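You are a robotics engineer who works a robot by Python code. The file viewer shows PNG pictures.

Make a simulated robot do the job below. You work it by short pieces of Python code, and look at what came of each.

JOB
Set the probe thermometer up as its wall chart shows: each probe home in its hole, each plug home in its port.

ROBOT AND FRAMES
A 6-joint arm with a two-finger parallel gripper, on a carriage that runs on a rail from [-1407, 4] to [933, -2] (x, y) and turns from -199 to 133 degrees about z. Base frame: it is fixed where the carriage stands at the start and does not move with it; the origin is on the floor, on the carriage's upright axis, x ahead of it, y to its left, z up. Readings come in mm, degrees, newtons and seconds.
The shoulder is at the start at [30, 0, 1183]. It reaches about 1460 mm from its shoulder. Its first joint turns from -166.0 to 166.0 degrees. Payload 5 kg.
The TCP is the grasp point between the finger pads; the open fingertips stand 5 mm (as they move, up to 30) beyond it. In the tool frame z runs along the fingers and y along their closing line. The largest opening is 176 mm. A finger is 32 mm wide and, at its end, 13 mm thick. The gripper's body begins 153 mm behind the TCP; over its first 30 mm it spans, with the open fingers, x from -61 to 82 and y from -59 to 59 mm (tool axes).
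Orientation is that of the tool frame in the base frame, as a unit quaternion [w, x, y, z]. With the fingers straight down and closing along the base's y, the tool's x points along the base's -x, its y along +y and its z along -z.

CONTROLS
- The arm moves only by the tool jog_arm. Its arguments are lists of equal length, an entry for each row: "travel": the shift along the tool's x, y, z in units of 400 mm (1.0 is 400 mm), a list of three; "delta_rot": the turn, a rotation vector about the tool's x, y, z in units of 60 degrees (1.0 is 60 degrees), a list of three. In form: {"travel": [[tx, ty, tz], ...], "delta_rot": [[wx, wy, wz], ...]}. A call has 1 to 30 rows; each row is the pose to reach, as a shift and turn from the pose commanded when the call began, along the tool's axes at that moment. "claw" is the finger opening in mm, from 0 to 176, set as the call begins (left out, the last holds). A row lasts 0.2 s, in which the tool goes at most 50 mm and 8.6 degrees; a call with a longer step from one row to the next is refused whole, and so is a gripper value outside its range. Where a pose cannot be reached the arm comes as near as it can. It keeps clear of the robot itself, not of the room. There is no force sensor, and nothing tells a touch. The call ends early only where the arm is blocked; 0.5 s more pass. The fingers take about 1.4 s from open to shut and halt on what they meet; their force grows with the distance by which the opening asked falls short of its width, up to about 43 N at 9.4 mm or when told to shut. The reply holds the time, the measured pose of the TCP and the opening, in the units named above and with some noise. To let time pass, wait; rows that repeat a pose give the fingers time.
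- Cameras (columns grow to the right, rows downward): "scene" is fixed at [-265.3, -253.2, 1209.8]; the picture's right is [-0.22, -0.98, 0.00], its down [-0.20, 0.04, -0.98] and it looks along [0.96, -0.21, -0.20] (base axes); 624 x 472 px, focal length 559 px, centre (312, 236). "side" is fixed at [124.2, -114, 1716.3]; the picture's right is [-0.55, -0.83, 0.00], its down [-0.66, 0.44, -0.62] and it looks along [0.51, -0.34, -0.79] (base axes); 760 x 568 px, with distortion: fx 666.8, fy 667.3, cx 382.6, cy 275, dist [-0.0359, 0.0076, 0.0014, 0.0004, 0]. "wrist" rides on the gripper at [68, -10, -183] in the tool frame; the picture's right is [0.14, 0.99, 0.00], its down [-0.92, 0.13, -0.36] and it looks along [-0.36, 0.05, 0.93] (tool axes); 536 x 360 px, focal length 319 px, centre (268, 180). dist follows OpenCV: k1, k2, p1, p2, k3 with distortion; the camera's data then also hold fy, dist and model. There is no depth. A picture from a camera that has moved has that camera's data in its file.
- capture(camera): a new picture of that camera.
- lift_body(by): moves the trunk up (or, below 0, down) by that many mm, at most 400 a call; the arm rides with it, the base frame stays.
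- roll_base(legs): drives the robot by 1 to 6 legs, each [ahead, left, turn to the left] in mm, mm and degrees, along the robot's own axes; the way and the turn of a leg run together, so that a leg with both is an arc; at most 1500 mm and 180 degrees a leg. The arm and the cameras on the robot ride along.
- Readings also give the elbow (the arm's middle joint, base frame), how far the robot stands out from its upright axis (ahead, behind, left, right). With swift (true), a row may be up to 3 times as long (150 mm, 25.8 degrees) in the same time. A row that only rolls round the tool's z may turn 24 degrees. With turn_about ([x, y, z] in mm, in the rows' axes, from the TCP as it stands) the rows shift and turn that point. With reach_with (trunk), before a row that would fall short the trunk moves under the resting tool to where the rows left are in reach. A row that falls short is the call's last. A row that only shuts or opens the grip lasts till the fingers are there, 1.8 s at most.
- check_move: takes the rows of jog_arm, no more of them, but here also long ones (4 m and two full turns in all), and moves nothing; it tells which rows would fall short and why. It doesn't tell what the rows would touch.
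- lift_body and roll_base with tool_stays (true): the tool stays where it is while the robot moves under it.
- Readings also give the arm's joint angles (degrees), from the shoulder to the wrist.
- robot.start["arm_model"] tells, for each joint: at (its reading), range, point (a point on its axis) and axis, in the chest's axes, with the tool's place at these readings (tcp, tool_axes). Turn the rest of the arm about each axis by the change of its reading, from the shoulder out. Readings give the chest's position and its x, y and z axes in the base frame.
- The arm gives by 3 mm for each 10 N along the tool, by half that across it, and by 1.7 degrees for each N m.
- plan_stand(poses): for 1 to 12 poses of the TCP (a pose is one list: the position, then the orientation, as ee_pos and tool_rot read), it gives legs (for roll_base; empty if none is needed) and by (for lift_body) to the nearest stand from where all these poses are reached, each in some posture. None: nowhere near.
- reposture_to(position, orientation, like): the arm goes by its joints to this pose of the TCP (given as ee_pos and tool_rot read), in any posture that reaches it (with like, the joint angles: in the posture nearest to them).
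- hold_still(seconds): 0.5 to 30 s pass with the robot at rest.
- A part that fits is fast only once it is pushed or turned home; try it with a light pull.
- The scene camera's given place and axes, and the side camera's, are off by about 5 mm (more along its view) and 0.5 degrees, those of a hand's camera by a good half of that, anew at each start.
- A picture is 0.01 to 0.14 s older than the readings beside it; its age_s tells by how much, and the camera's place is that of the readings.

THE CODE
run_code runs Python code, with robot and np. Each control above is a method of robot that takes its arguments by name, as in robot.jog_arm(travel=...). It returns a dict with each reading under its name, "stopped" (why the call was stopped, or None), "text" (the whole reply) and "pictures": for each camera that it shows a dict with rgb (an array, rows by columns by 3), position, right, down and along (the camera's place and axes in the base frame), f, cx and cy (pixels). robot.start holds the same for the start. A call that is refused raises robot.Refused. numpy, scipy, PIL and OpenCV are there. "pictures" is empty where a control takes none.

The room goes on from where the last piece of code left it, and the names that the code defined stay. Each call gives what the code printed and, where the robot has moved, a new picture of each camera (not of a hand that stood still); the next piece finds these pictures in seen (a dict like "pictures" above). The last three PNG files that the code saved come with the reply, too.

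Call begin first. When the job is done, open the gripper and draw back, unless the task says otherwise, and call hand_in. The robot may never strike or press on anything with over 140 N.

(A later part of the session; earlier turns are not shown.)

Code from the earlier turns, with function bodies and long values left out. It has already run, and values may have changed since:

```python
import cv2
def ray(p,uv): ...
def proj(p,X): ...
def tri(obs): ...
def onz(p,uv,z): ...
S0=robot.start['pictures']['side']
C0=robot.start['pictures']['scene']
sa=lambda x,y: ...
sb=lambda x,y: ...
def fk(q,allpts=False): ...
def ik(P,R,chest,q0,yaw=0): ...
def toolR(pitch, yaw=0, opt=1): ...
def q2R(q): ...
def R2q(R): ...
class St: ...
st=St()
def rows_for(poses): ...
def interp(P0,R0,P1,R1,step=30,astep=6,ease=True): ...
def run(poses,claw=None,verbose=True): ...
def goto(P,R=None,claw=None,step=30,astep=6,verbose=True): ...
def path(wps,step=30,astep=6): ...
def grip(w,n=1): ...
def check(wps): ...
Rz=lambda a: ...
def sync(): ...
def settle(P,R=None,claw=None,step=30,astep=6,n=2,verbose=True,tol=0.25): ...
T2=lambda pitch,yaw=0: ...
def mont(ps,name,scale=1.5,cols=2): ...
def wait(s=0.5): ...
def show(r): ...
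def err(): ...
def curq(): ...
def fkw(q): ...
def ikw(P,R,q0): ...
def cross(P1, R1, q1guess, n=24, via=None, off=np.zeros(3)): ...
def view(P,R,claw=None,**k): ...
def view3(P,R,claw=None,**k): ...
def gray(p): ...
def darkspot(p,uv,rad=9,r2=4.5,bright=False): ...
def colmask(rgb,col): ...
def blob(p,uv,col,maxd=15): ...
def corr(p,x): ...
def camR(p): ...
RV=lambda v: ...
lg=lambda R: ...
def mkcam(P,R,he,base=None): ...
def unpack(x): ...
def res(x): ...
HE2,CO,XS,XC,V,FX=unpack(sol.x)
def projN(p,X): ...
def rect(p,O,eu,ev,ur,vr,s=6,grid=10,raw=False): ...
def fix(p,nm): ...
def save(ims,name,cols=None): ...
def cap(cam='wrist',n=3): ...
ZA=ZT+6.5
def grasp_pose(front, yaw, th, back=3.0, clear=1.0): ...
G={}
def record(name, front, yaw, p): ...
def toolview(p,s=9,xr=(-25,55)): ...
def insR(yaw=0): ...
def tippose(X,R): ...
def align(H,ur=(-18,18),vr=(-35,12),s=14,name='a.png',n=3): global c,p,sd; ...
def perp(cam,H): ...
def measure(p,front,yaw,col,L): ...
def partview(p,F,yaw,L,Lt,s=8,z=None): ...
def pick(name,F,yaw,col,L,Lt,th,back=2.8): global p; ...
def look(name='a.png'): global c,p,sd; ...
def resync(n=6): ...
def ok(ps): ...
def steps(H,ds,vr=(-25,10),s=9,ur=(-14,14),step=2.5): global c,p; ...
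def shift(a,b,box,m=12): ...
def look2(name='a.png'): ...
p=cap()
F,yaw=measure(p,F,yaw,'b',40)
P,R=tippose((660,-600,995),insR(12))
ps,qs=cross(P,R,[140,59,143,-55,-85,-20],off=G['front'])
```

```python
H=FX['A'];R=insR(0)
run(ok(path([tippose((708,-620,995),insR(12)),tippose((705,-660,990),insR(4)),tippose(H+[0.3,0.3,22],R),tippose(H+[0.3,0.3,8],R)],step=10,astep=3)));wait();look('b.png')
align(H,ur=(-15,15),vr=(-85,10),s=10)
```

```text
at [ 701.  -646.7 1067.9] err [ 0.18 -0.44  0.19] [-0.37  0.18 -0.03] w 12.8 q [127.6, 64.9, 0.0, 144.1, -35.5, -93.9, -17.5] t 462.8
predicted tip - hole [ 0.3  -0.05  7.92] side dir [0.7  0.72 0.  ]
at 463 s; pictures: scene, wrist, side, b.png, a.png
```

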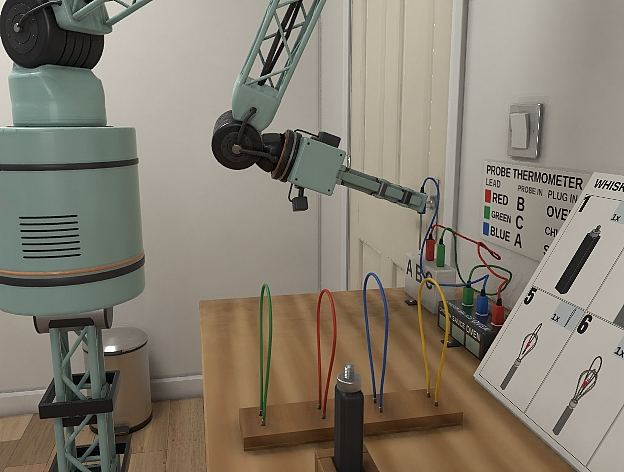

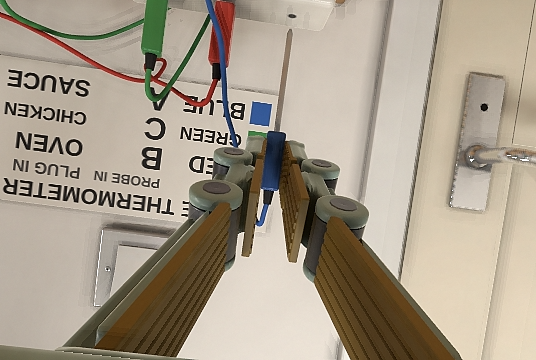

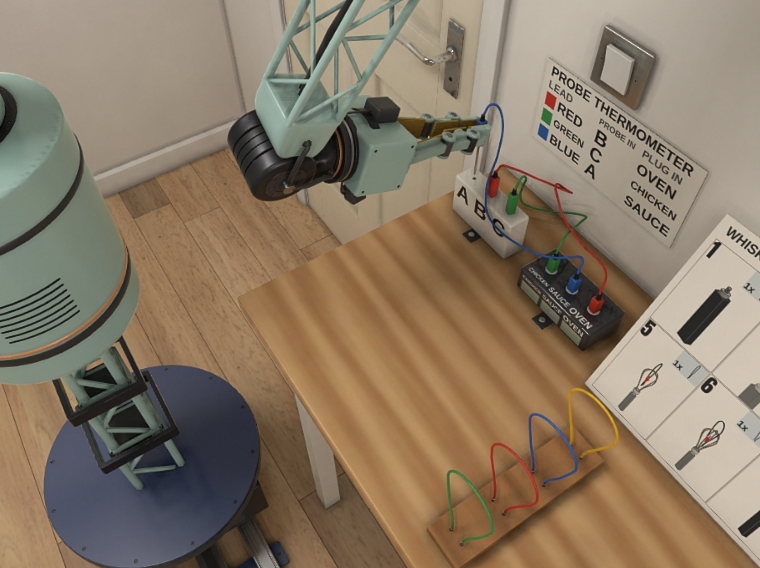

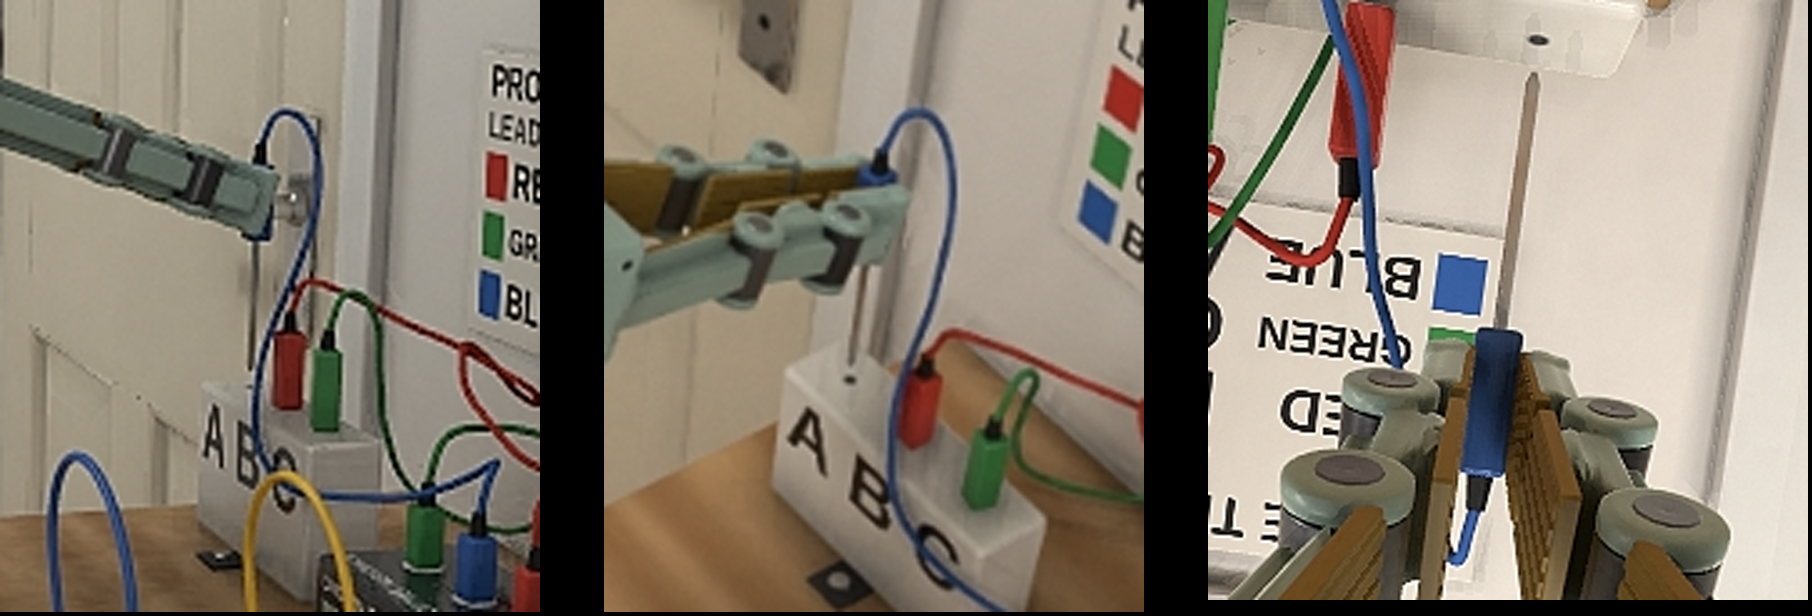

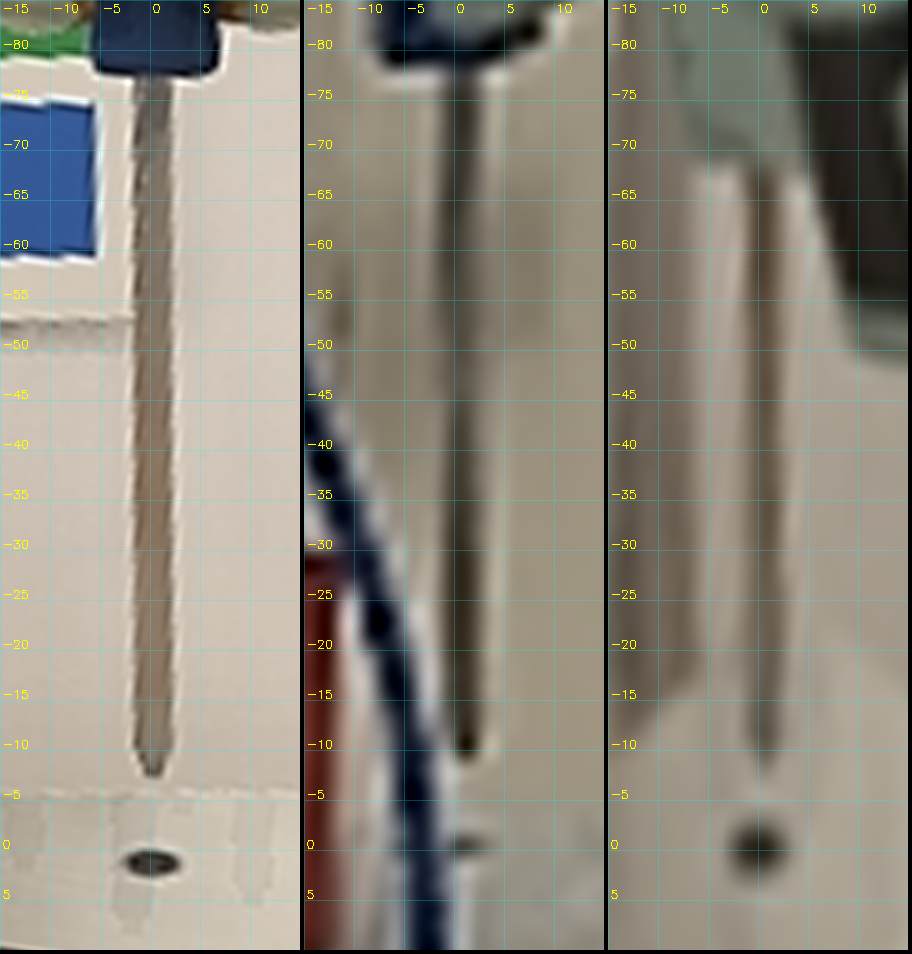

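```python
steps(H,[np.array([0,-0.7,-6]),-3,-4,-5,-6,-8,-8,-8],vr=(-80,8),s=6,ur=(-16,16),step=3)
look('b.png')
```

```text
cmd -6.0 true -6.42  side 0.02 read [0.98 1.76 0.29] [-0.37  0.18 -0.03] 12.8
cmd -9.0 true -9.10  side 0.31 read [ 0.78  0.46 -0.01] [-0.37  0.14  0.2 ] 12.8
cmd -13.0 true -13.18  side 1.23 read [-0.42  0.06  0.29] [-0.41  0.    0.  ] 12.8
cmd -18.0 true -18.34  side 1.35 read [-0.52 -0.24  1.19] [-0.37 -0.18  0.03] 12.8
cmd -24.0 true -23.67  side 1.21 read [0.38 0.36 0.29] [-0.37 -0.05 -0.07] 12.8
cmd -32.0 true -32.34  side 1.79 read [-0.42  0.66 -0.31] [-0.14 -0.09  0.16] 12.8
cmd -40.0 true -39.58  side 1.57 read [ 0.58 -0.34  0.99] [-0.3  -0.15  0.21] 12.8
cmd -48.0 true -46.18  side 1.28 read [-0.92 -0.24  2.09] [-0.66 -0.02  0.11] 12.8
at 474 s; pictures: scene, wrist, side, a.png, b.png
```

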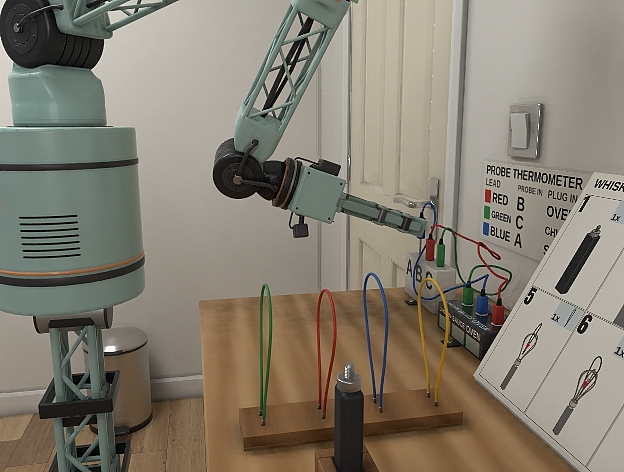

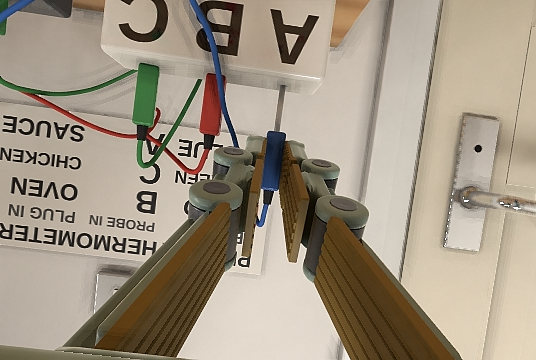

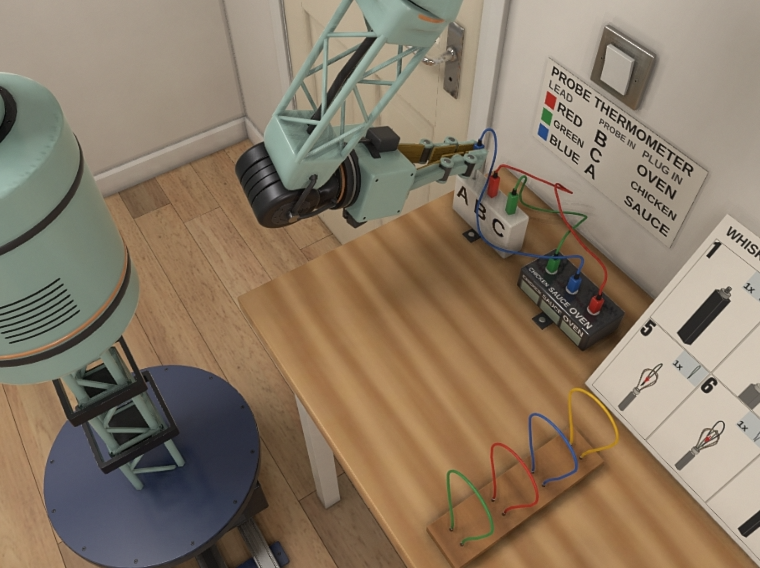

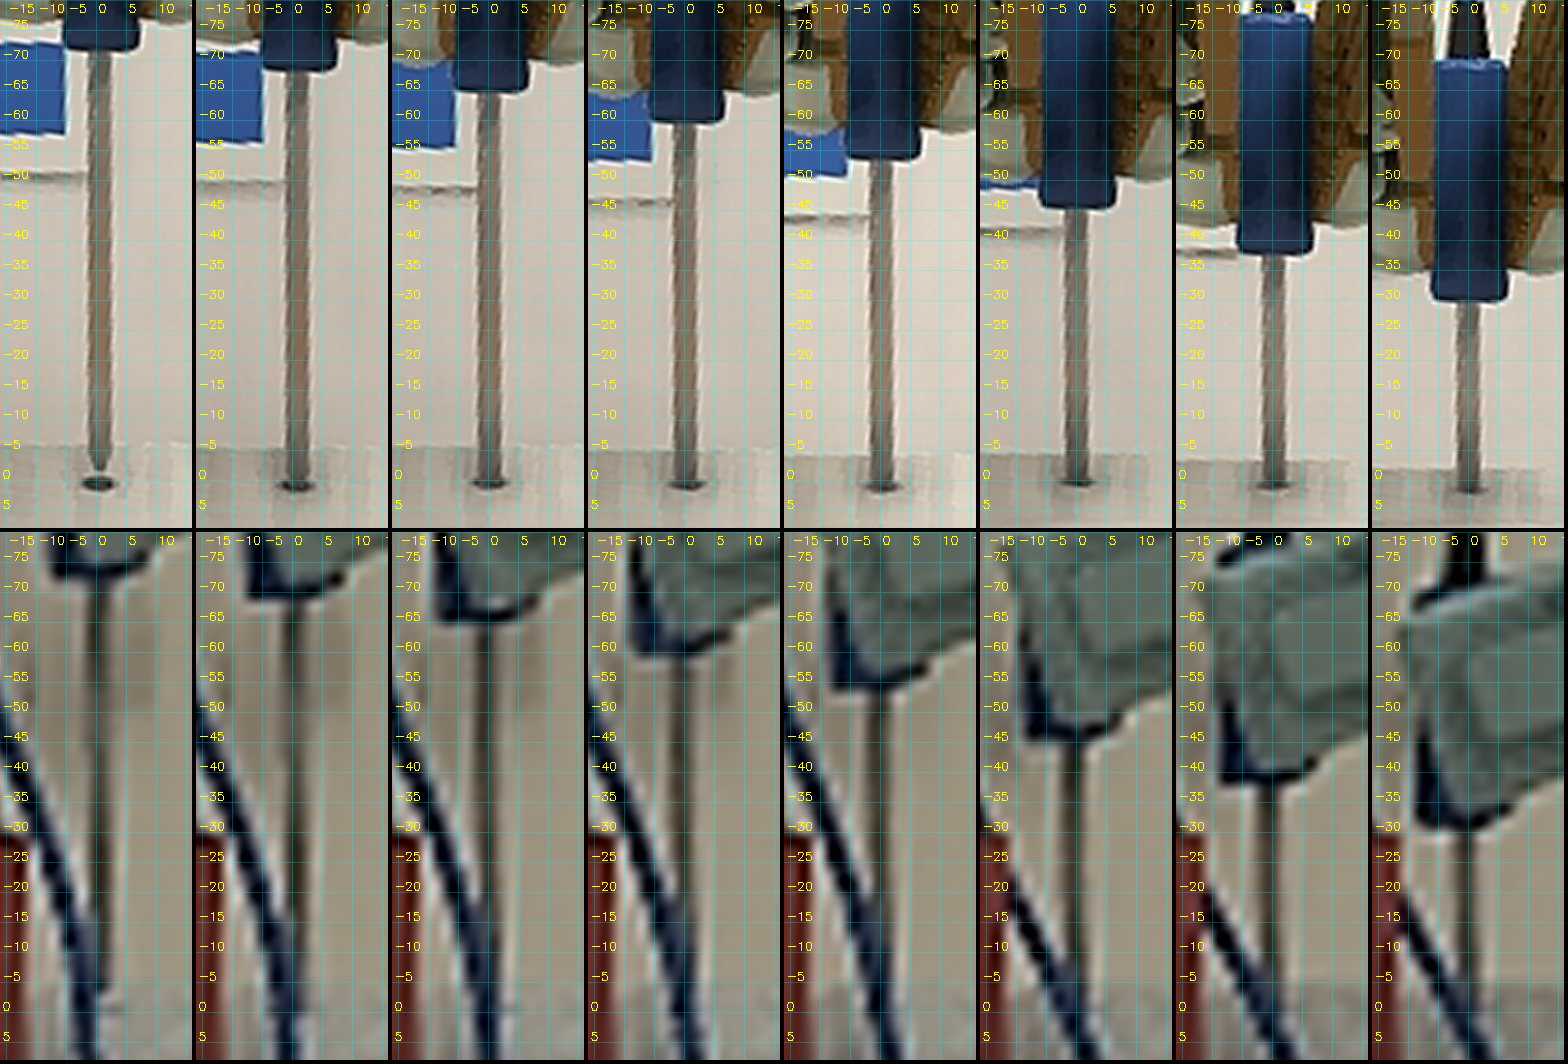

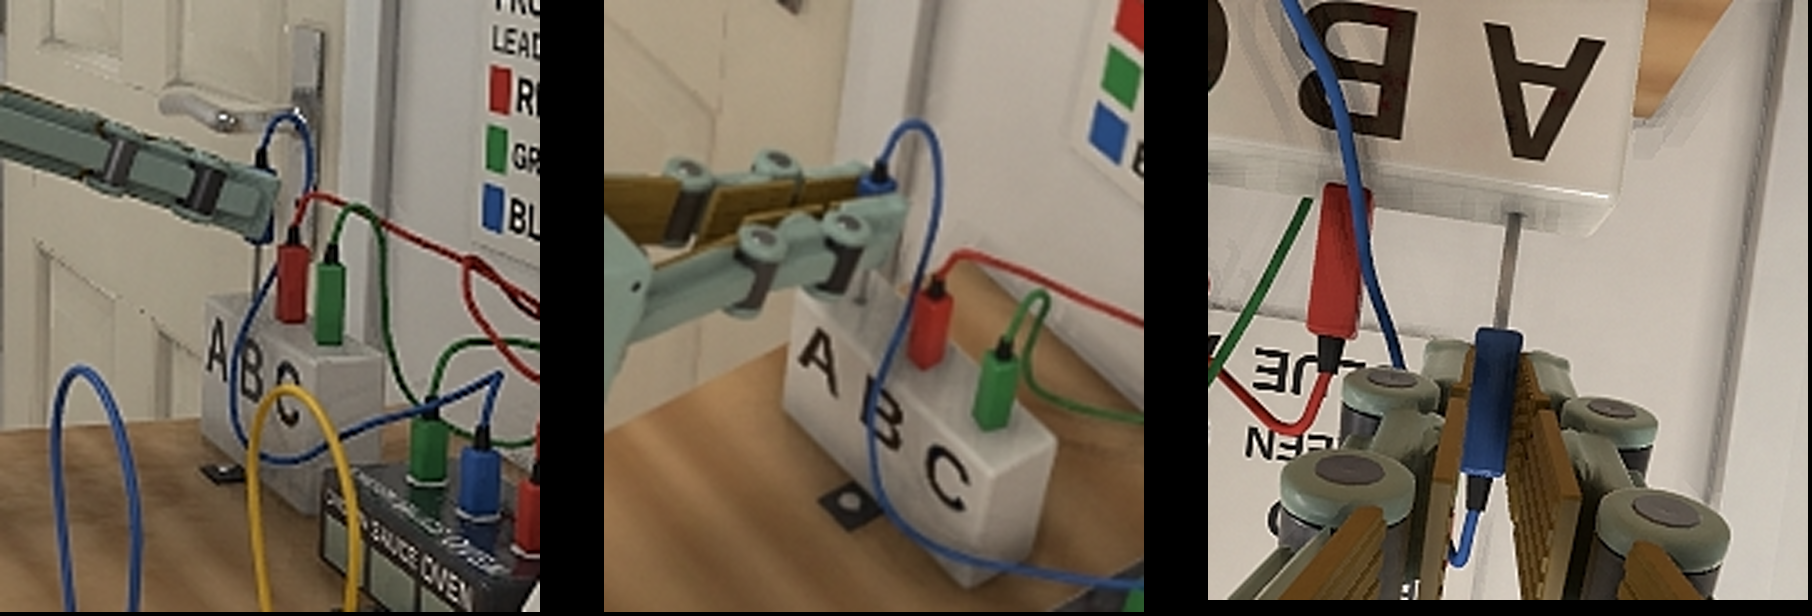

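```python
steps(H,[-8,-8,-8,-5,-3,-2,-1.5,-0.8],vr=(-30,8),s=8,ur=(-14,14),step=3)
```

```text
cmd -8.0 true -6.59  side -0.25 read [-0.82 -0.44  2.69] [-0.55 -0.13  0.09] 12.8
cmd -16.0 true -16.04  side -0.40 read [0.28 0.26 1.39] [-0.66 -0.11 -0.02] 12.8
cmd -24.0 true -23.43  side -0.50 read [-0.42  1.26  1.19] [-0.48 -0.07  0.05] 12.8
cmd -29.0 true -28.27  side -0.48 read [0.78 0.86 1.09] [-0.48 -0.07  0.05] 12.8
cmd -32.0 true -31.34  side -0.37 read [-0.12  0.96  0.69] [-0.43 -0.11 -0.02] 12.8
cmd -34.0 true -30.97  side -0.26 read [-0.12  1.16  2.59] [-0.55 -0.13  0.09] 12.8
cmd -35.5 true -31.29  side -0.40 read [-0.12  1.36  3.99] [-0.89 -0.15  0.21] 12.8
cmd -36.3 true -31.01  side -0.11 read [-0.12  1.46  4.79] [-0.89 -0.15  0.21] 12.8
at 483 s; pictures: scene, wrist, side, a.png
```

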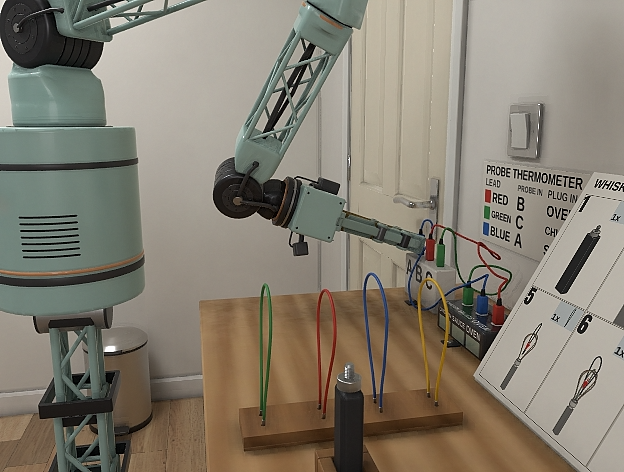

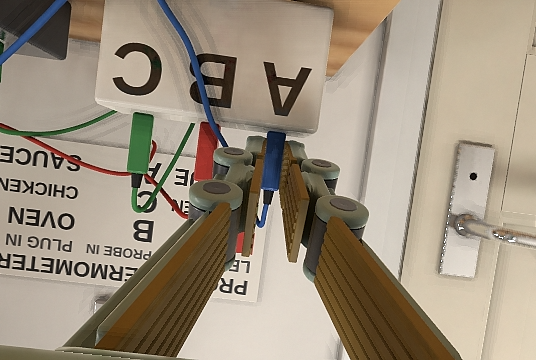

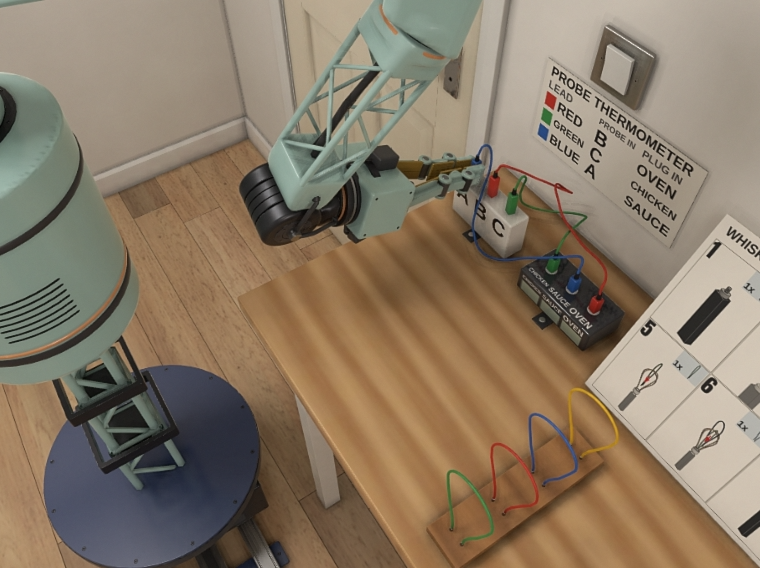

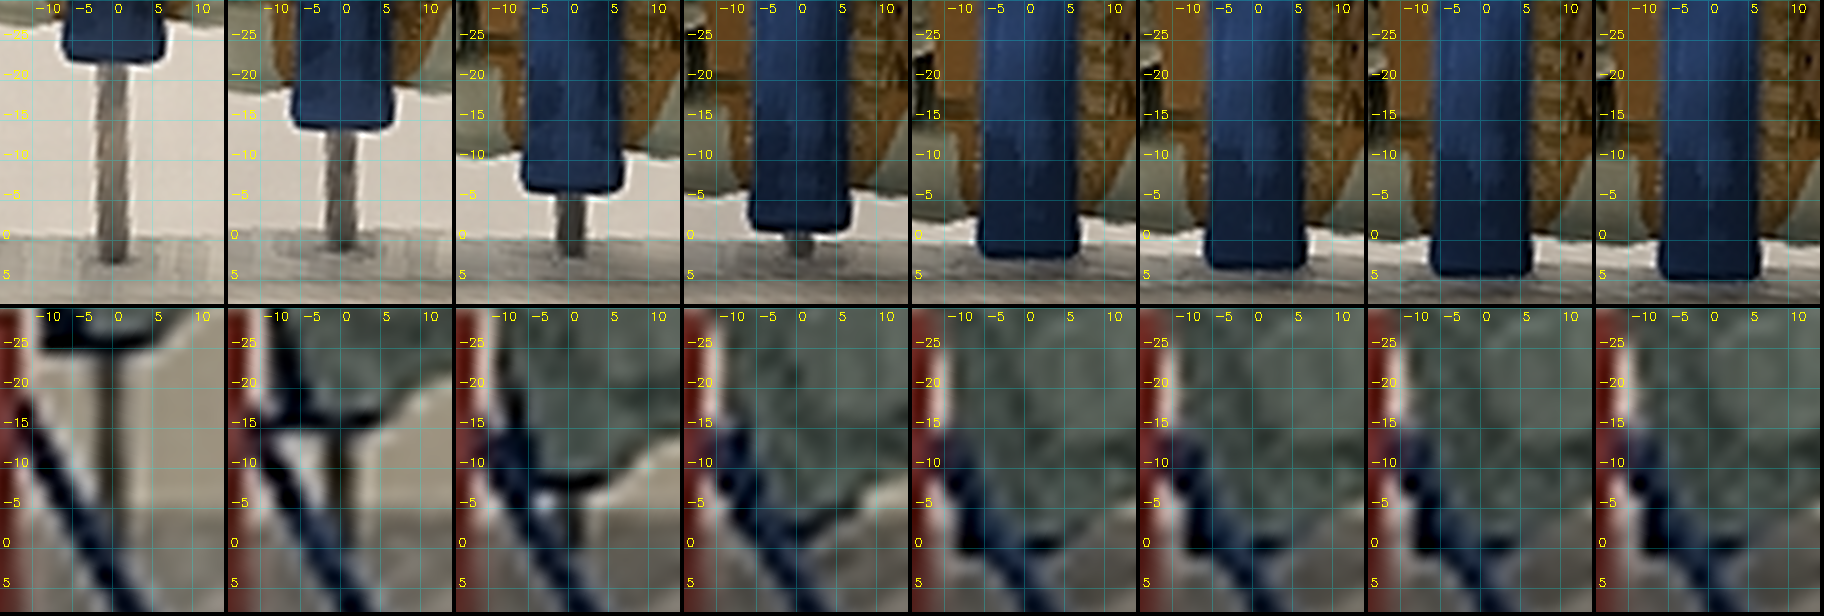

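```python
steps(H,[5.8,0.9,-5.2,4.0],s=10)
grip(23);wait()
run(ok(path([(st.P+[0,34,13],st.R)],step=8)));wait()
look('b.png')
```

```text
cmd 5.8 true 0.68  side 0.66 read [-0.12  0.96 -0.81] [-0.3  -0.11 -0.02] 12.8
cmd 6.7 true 1.45  side 1.12 read [-0.02  0.86 -1.61] [-0.37 -0.05 -0.07] 12.8
cmd 1.5 true 1.35  side 0.72 read [-0.02  1.46  3.29] [-0.77  0.    0.  ] 12.8
cmd 5.5 true 1.68  side 1.40 read [-0.02  1.06 -0.51] [-0.37 -0.05 -0.07] 12.8
at [ 700.7 -645.9  988.5] err [-0.12  1.06 -0.41] [-0.43 -0.11 -0.02] w 22.9 q [127.7, 73.4, 0.0, 139.2, -35.9, -96.8, -19.5] t 488.4
at [ 700.8 -613.  1002.4] err [-0.02 -0.04  0.49] [-0.19  0.    0.  ] w 22.9 q [130.7, 73.5, 0.0, 142.8, -38.8, -98.7, -23.1] t 490.4
at 491 s; pictures: scene, wrist, side, a.png, b.png
```

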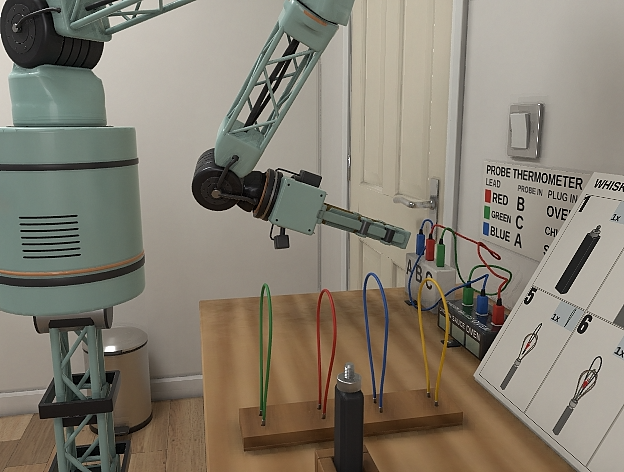

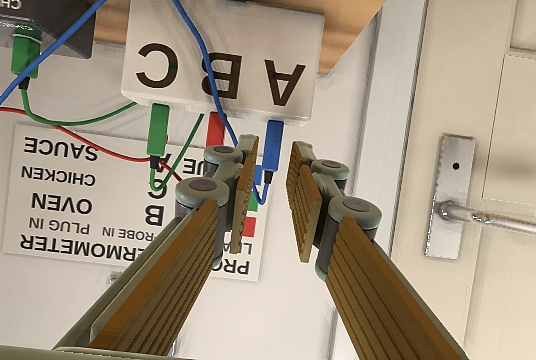

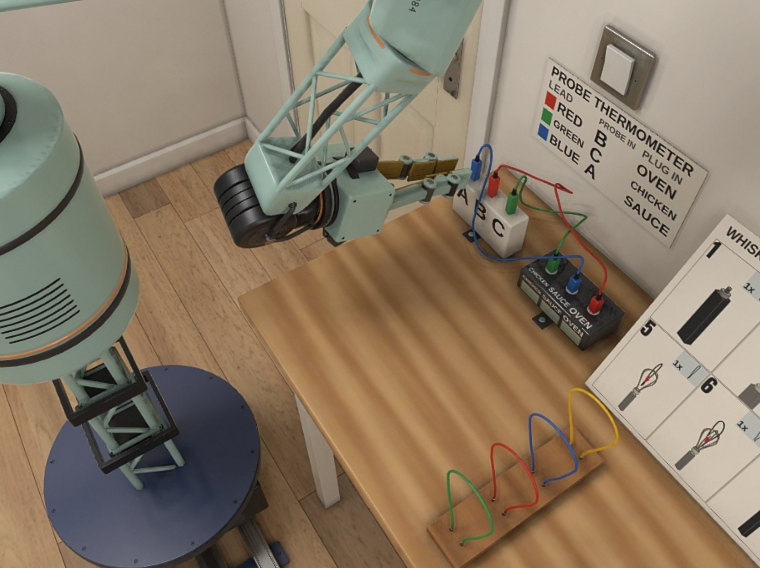

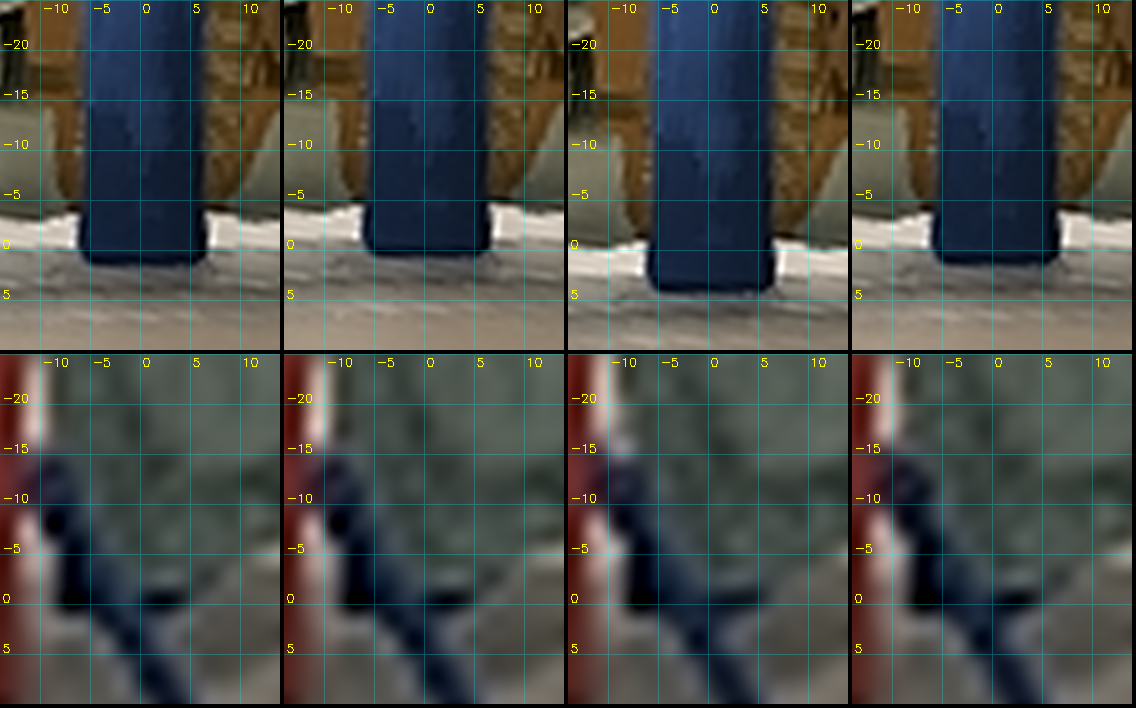

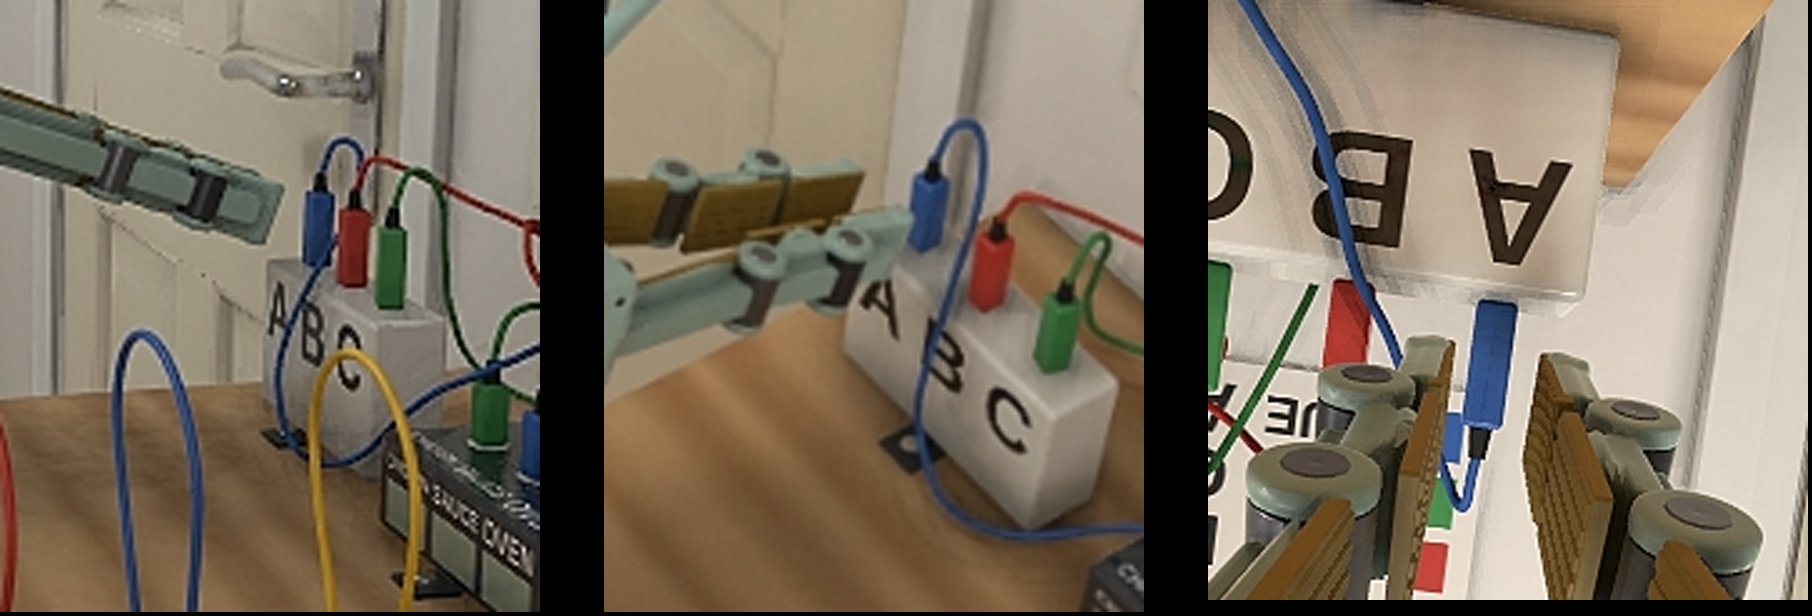

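```python
run(ok(path([((675,-580,1010),T2(72,8)),((645,-565,1005),T2(72,6))],step=10,astep=3)))
grip(130);wait(2);p1=cap(n=4)
run(ok(path([((560,-545,1005),T2(74,3)),((470,-545,985),T2(74,0))],step=15,astep=3)));wait(2);p2=cap(n=4)
save([rect(p1,FX['B'],(1,0,0),(0,0,-1),(-75,75),(-55,15),s=10,grid=5),rect(p2,FX['sauce'],(1,0,0),(0,0,-1),(-75,75),(-50,20),s=10,grid=5)],'a.png',1)
```

```text
at [ 644.8 -565.2 1004.3] err [-0.2 -0.2 -0.7] [-0.54 -0.03  0.21] w 22.9 q [144.3, 72.5, 0.0, 138.7, -56.4, -88.9, -26.9] t 493.1
at [ 644.7 -565.2 1004.3] err [-0.3 -0.2 -0.7] [-0.54 -0.03  0.21] w 129.6 q [144.2, 72.4, 0.0, 138.7, -56.4, -88.9, -26.9] t 494.4
at [ 470.6 -543.7  984.4] err [ 0.6  1.3 -0.6] [-0.53 -0.02  0.52] w 129.6 q [155.4, 71.9, 0.0, 124.8, -63.0, -81.7, -15.4] t 499.5
at 501 s; pictures: scene, wrist, side, a.png
```

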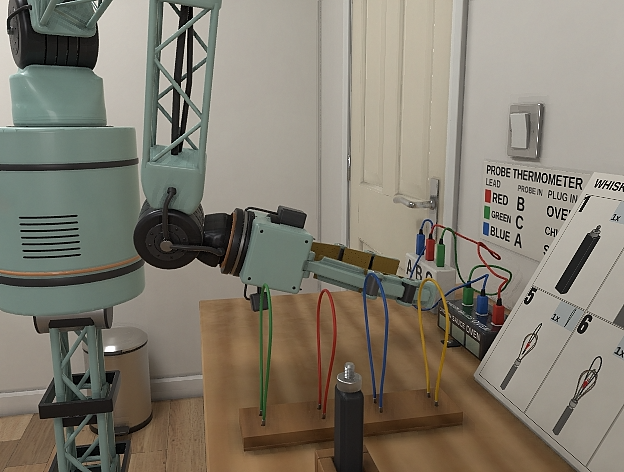

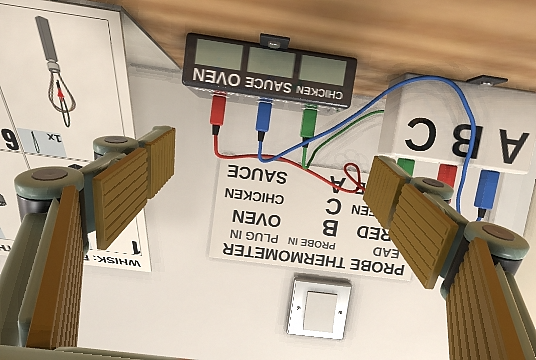

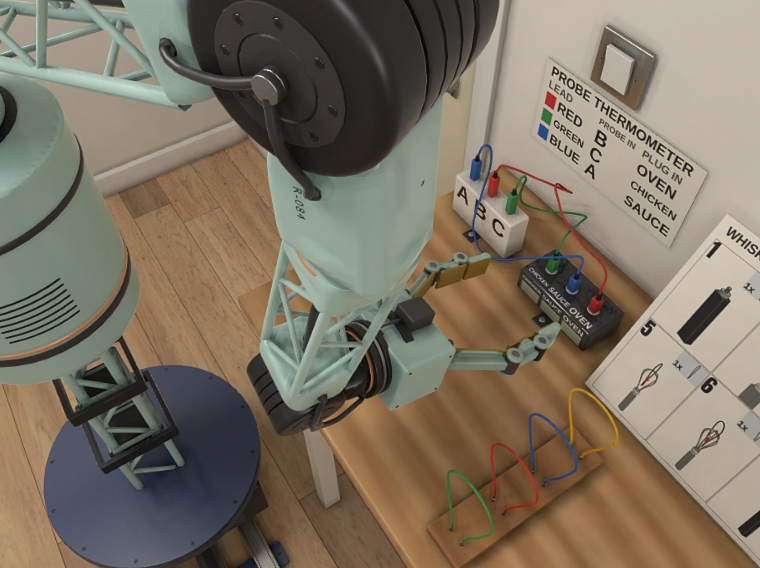

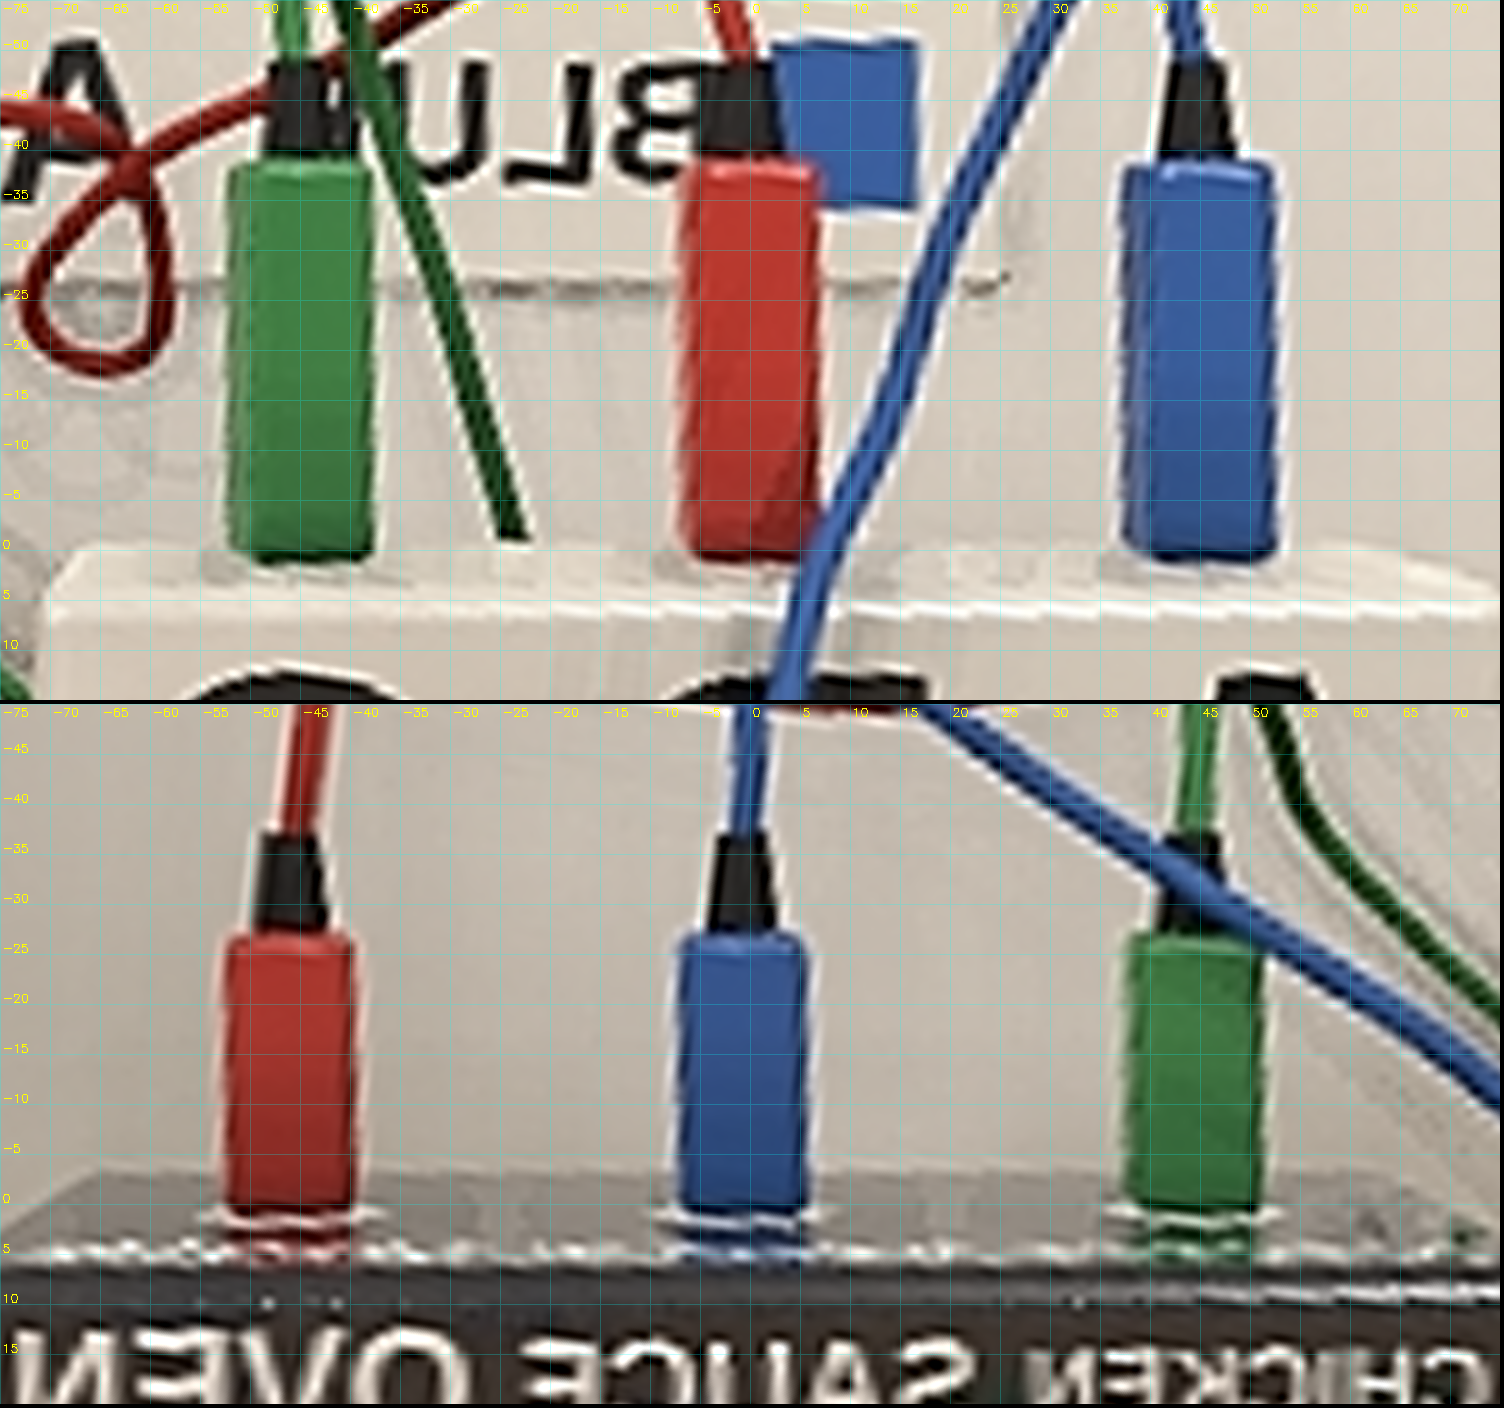

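```python
run(ok(path([((520,-540,1130),T2(68,0))],step=20)))
ps,qs=cross((760,-480,1250),T2(0,-10),[110,30,130,0,20,-10]);print(qs[[0,6,12,18,-1]])
run(ok(ps));wait(8)
s1=cap('side',2);c1=cap('scene',2)
d=lambda a,b:np.clip(np.abs(a['rgb'].astype(int)-b['rgb'].astype(int))*3,0,255).astype(np.uint8)
save([d(s1,S0),d(c1,C0)],'a.png')
save([cv2.resize(s1['rgb'][40:370,430:730],None,fx=3,fy=3,interpolation=cv2.INTER_CUBIC),cv2.resize(c1['rgb'][190:370,385:535],None,fx=5.5,fy=5.5,interpolation=cv2.INTER_CUBIC)],'b.png')
```

```text
at [ 519.9 -539.6 1129.6] err [-0.1  0.4 -0.4] [ 0.08 -0.05 -0.07] w 129.6 q [152.1, 54.0, 0.0, 138.4, -58.8, -74.2, -11.4] t 503.5
[[150.57  50.96 140.05 -56.3  -69.76 -11.32]
 [138.94  35.71 145.48 -41.62 -44.2  -11.66]
 [125.73  25.31 144.83 -26.93 -18.63 -12.  ]
 [115.66  19.9  139.52 -12.24   6.93 -12.34]
 [112.24  19.17 132.59  -0.    28.23 -12.63]]
at [ 760.7 -478.9 1250.2] err [0.7 1.1 0.2] [-0.24  0.1   0.02] w 129.6 q [112.2, 19.1, 0.0, 133.0, -0.2, 27.6, -12.5] t 508.7
at 517 s; pictures: scene, wrist, side, a.png, b.png
```

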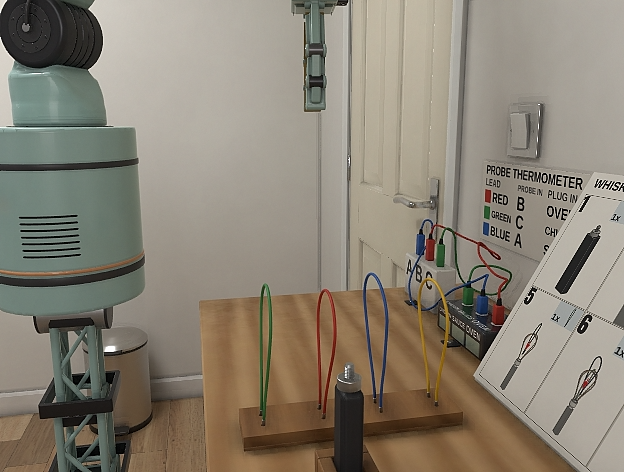

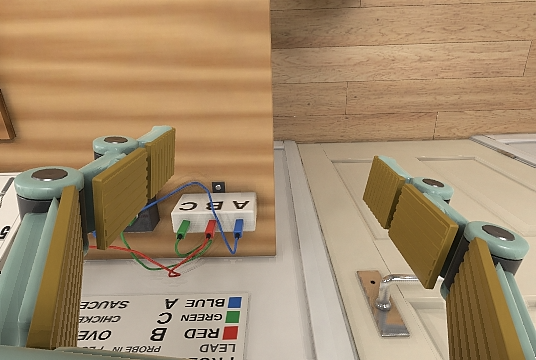

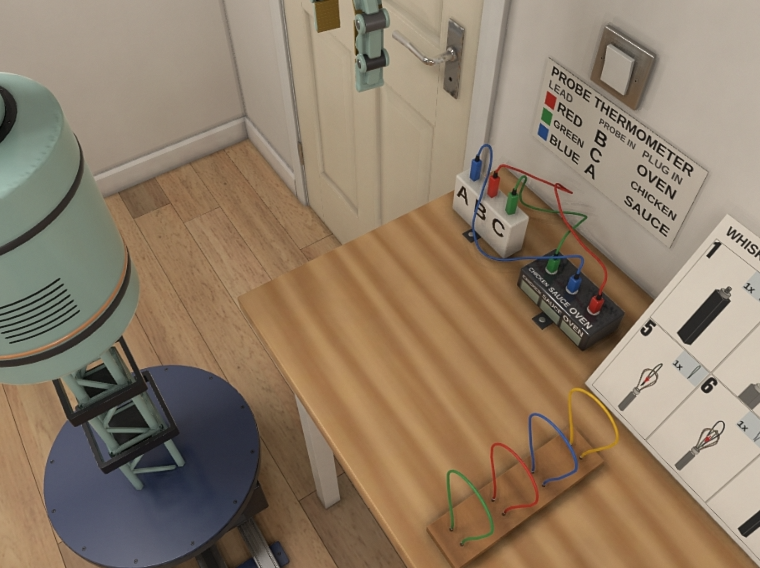

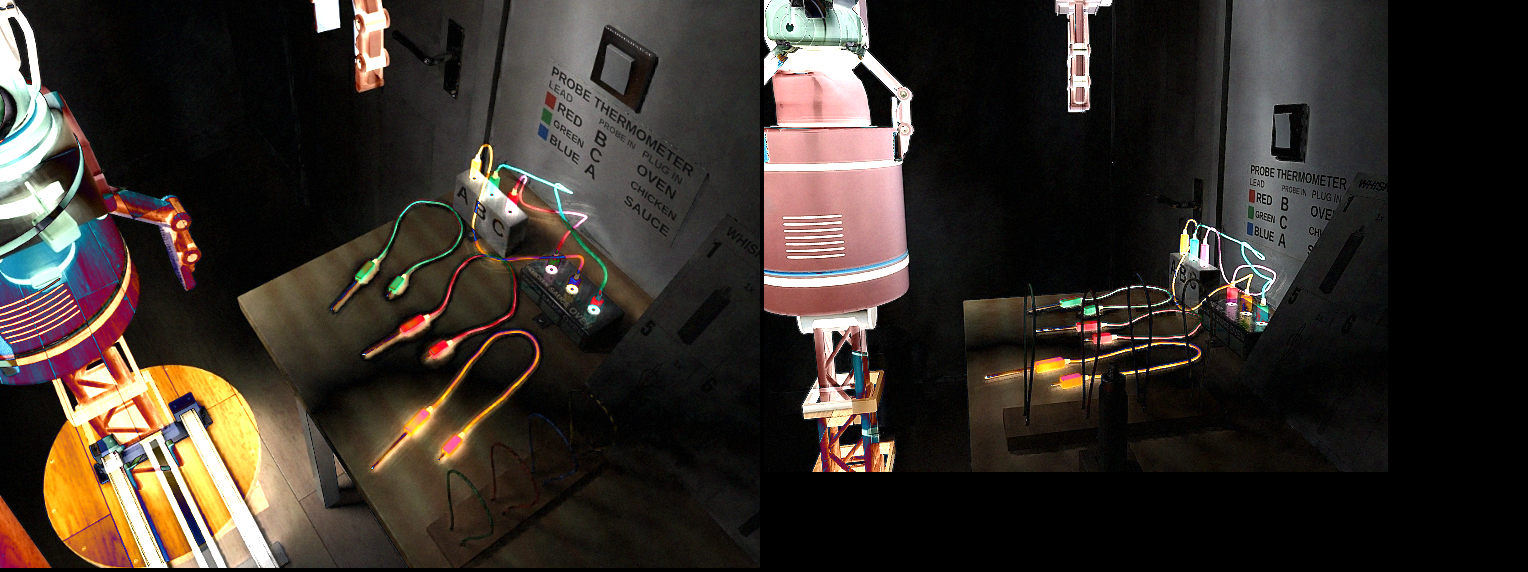

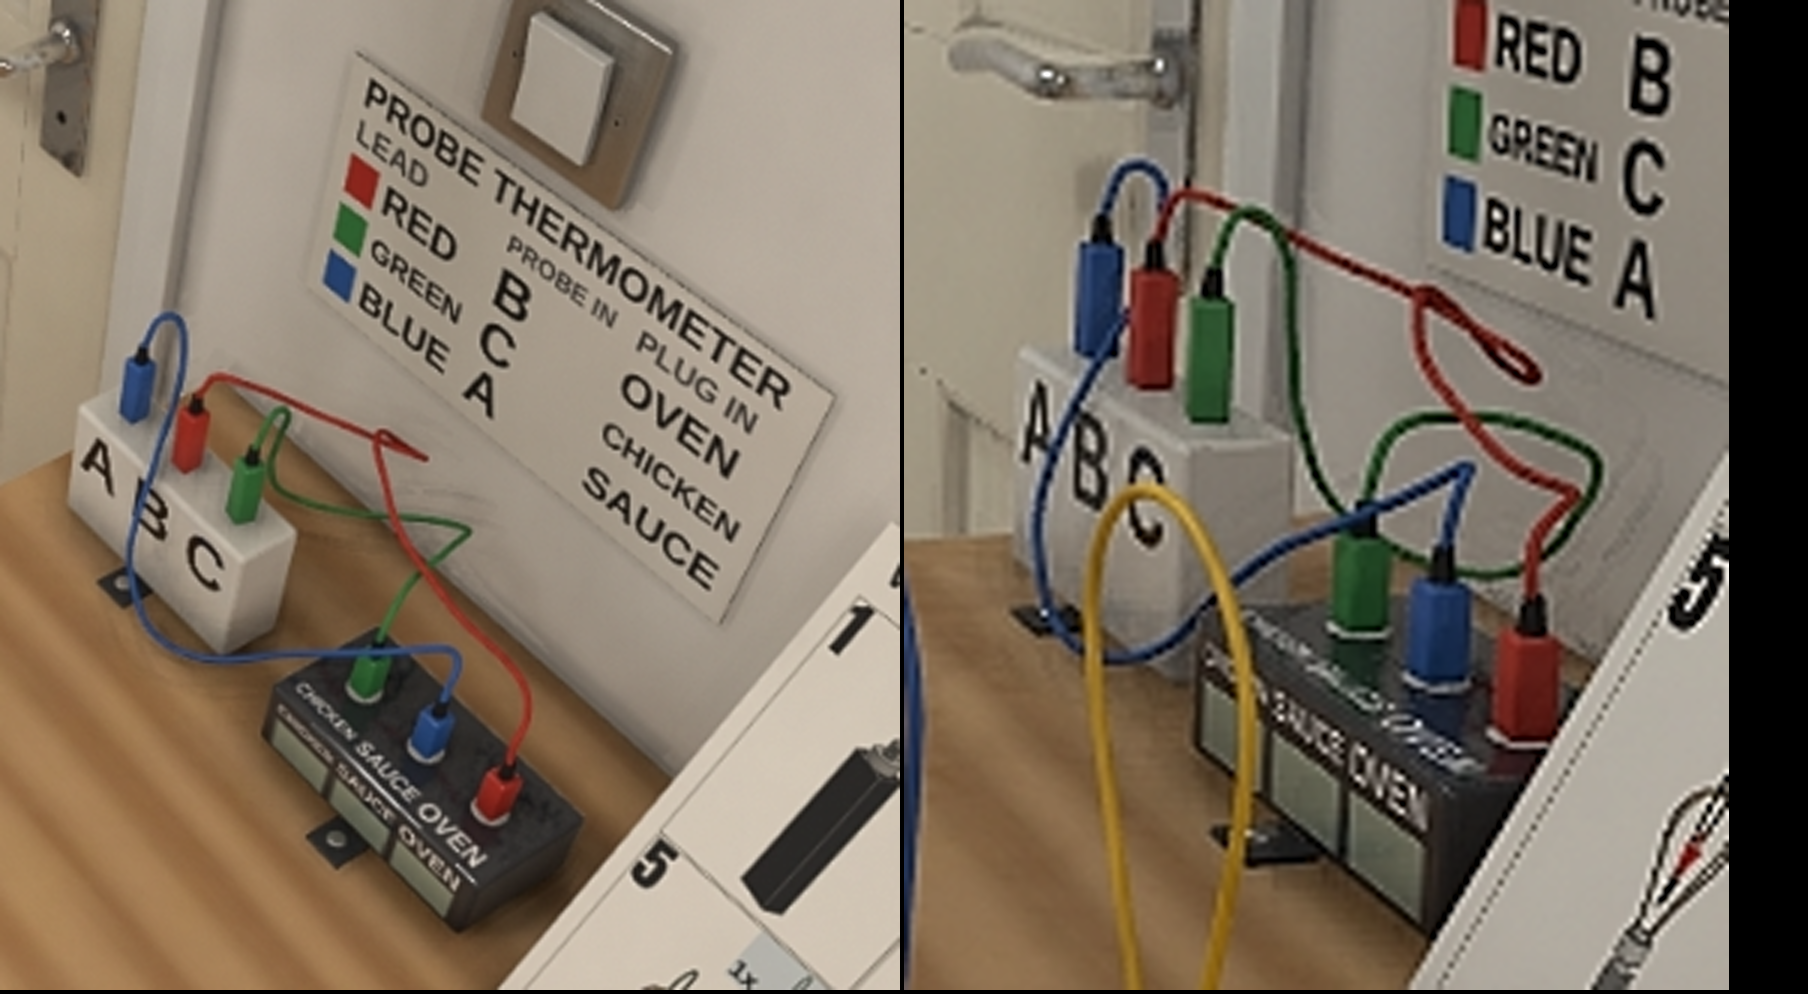

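Request:
hand_in()

```text
Handed in.
```

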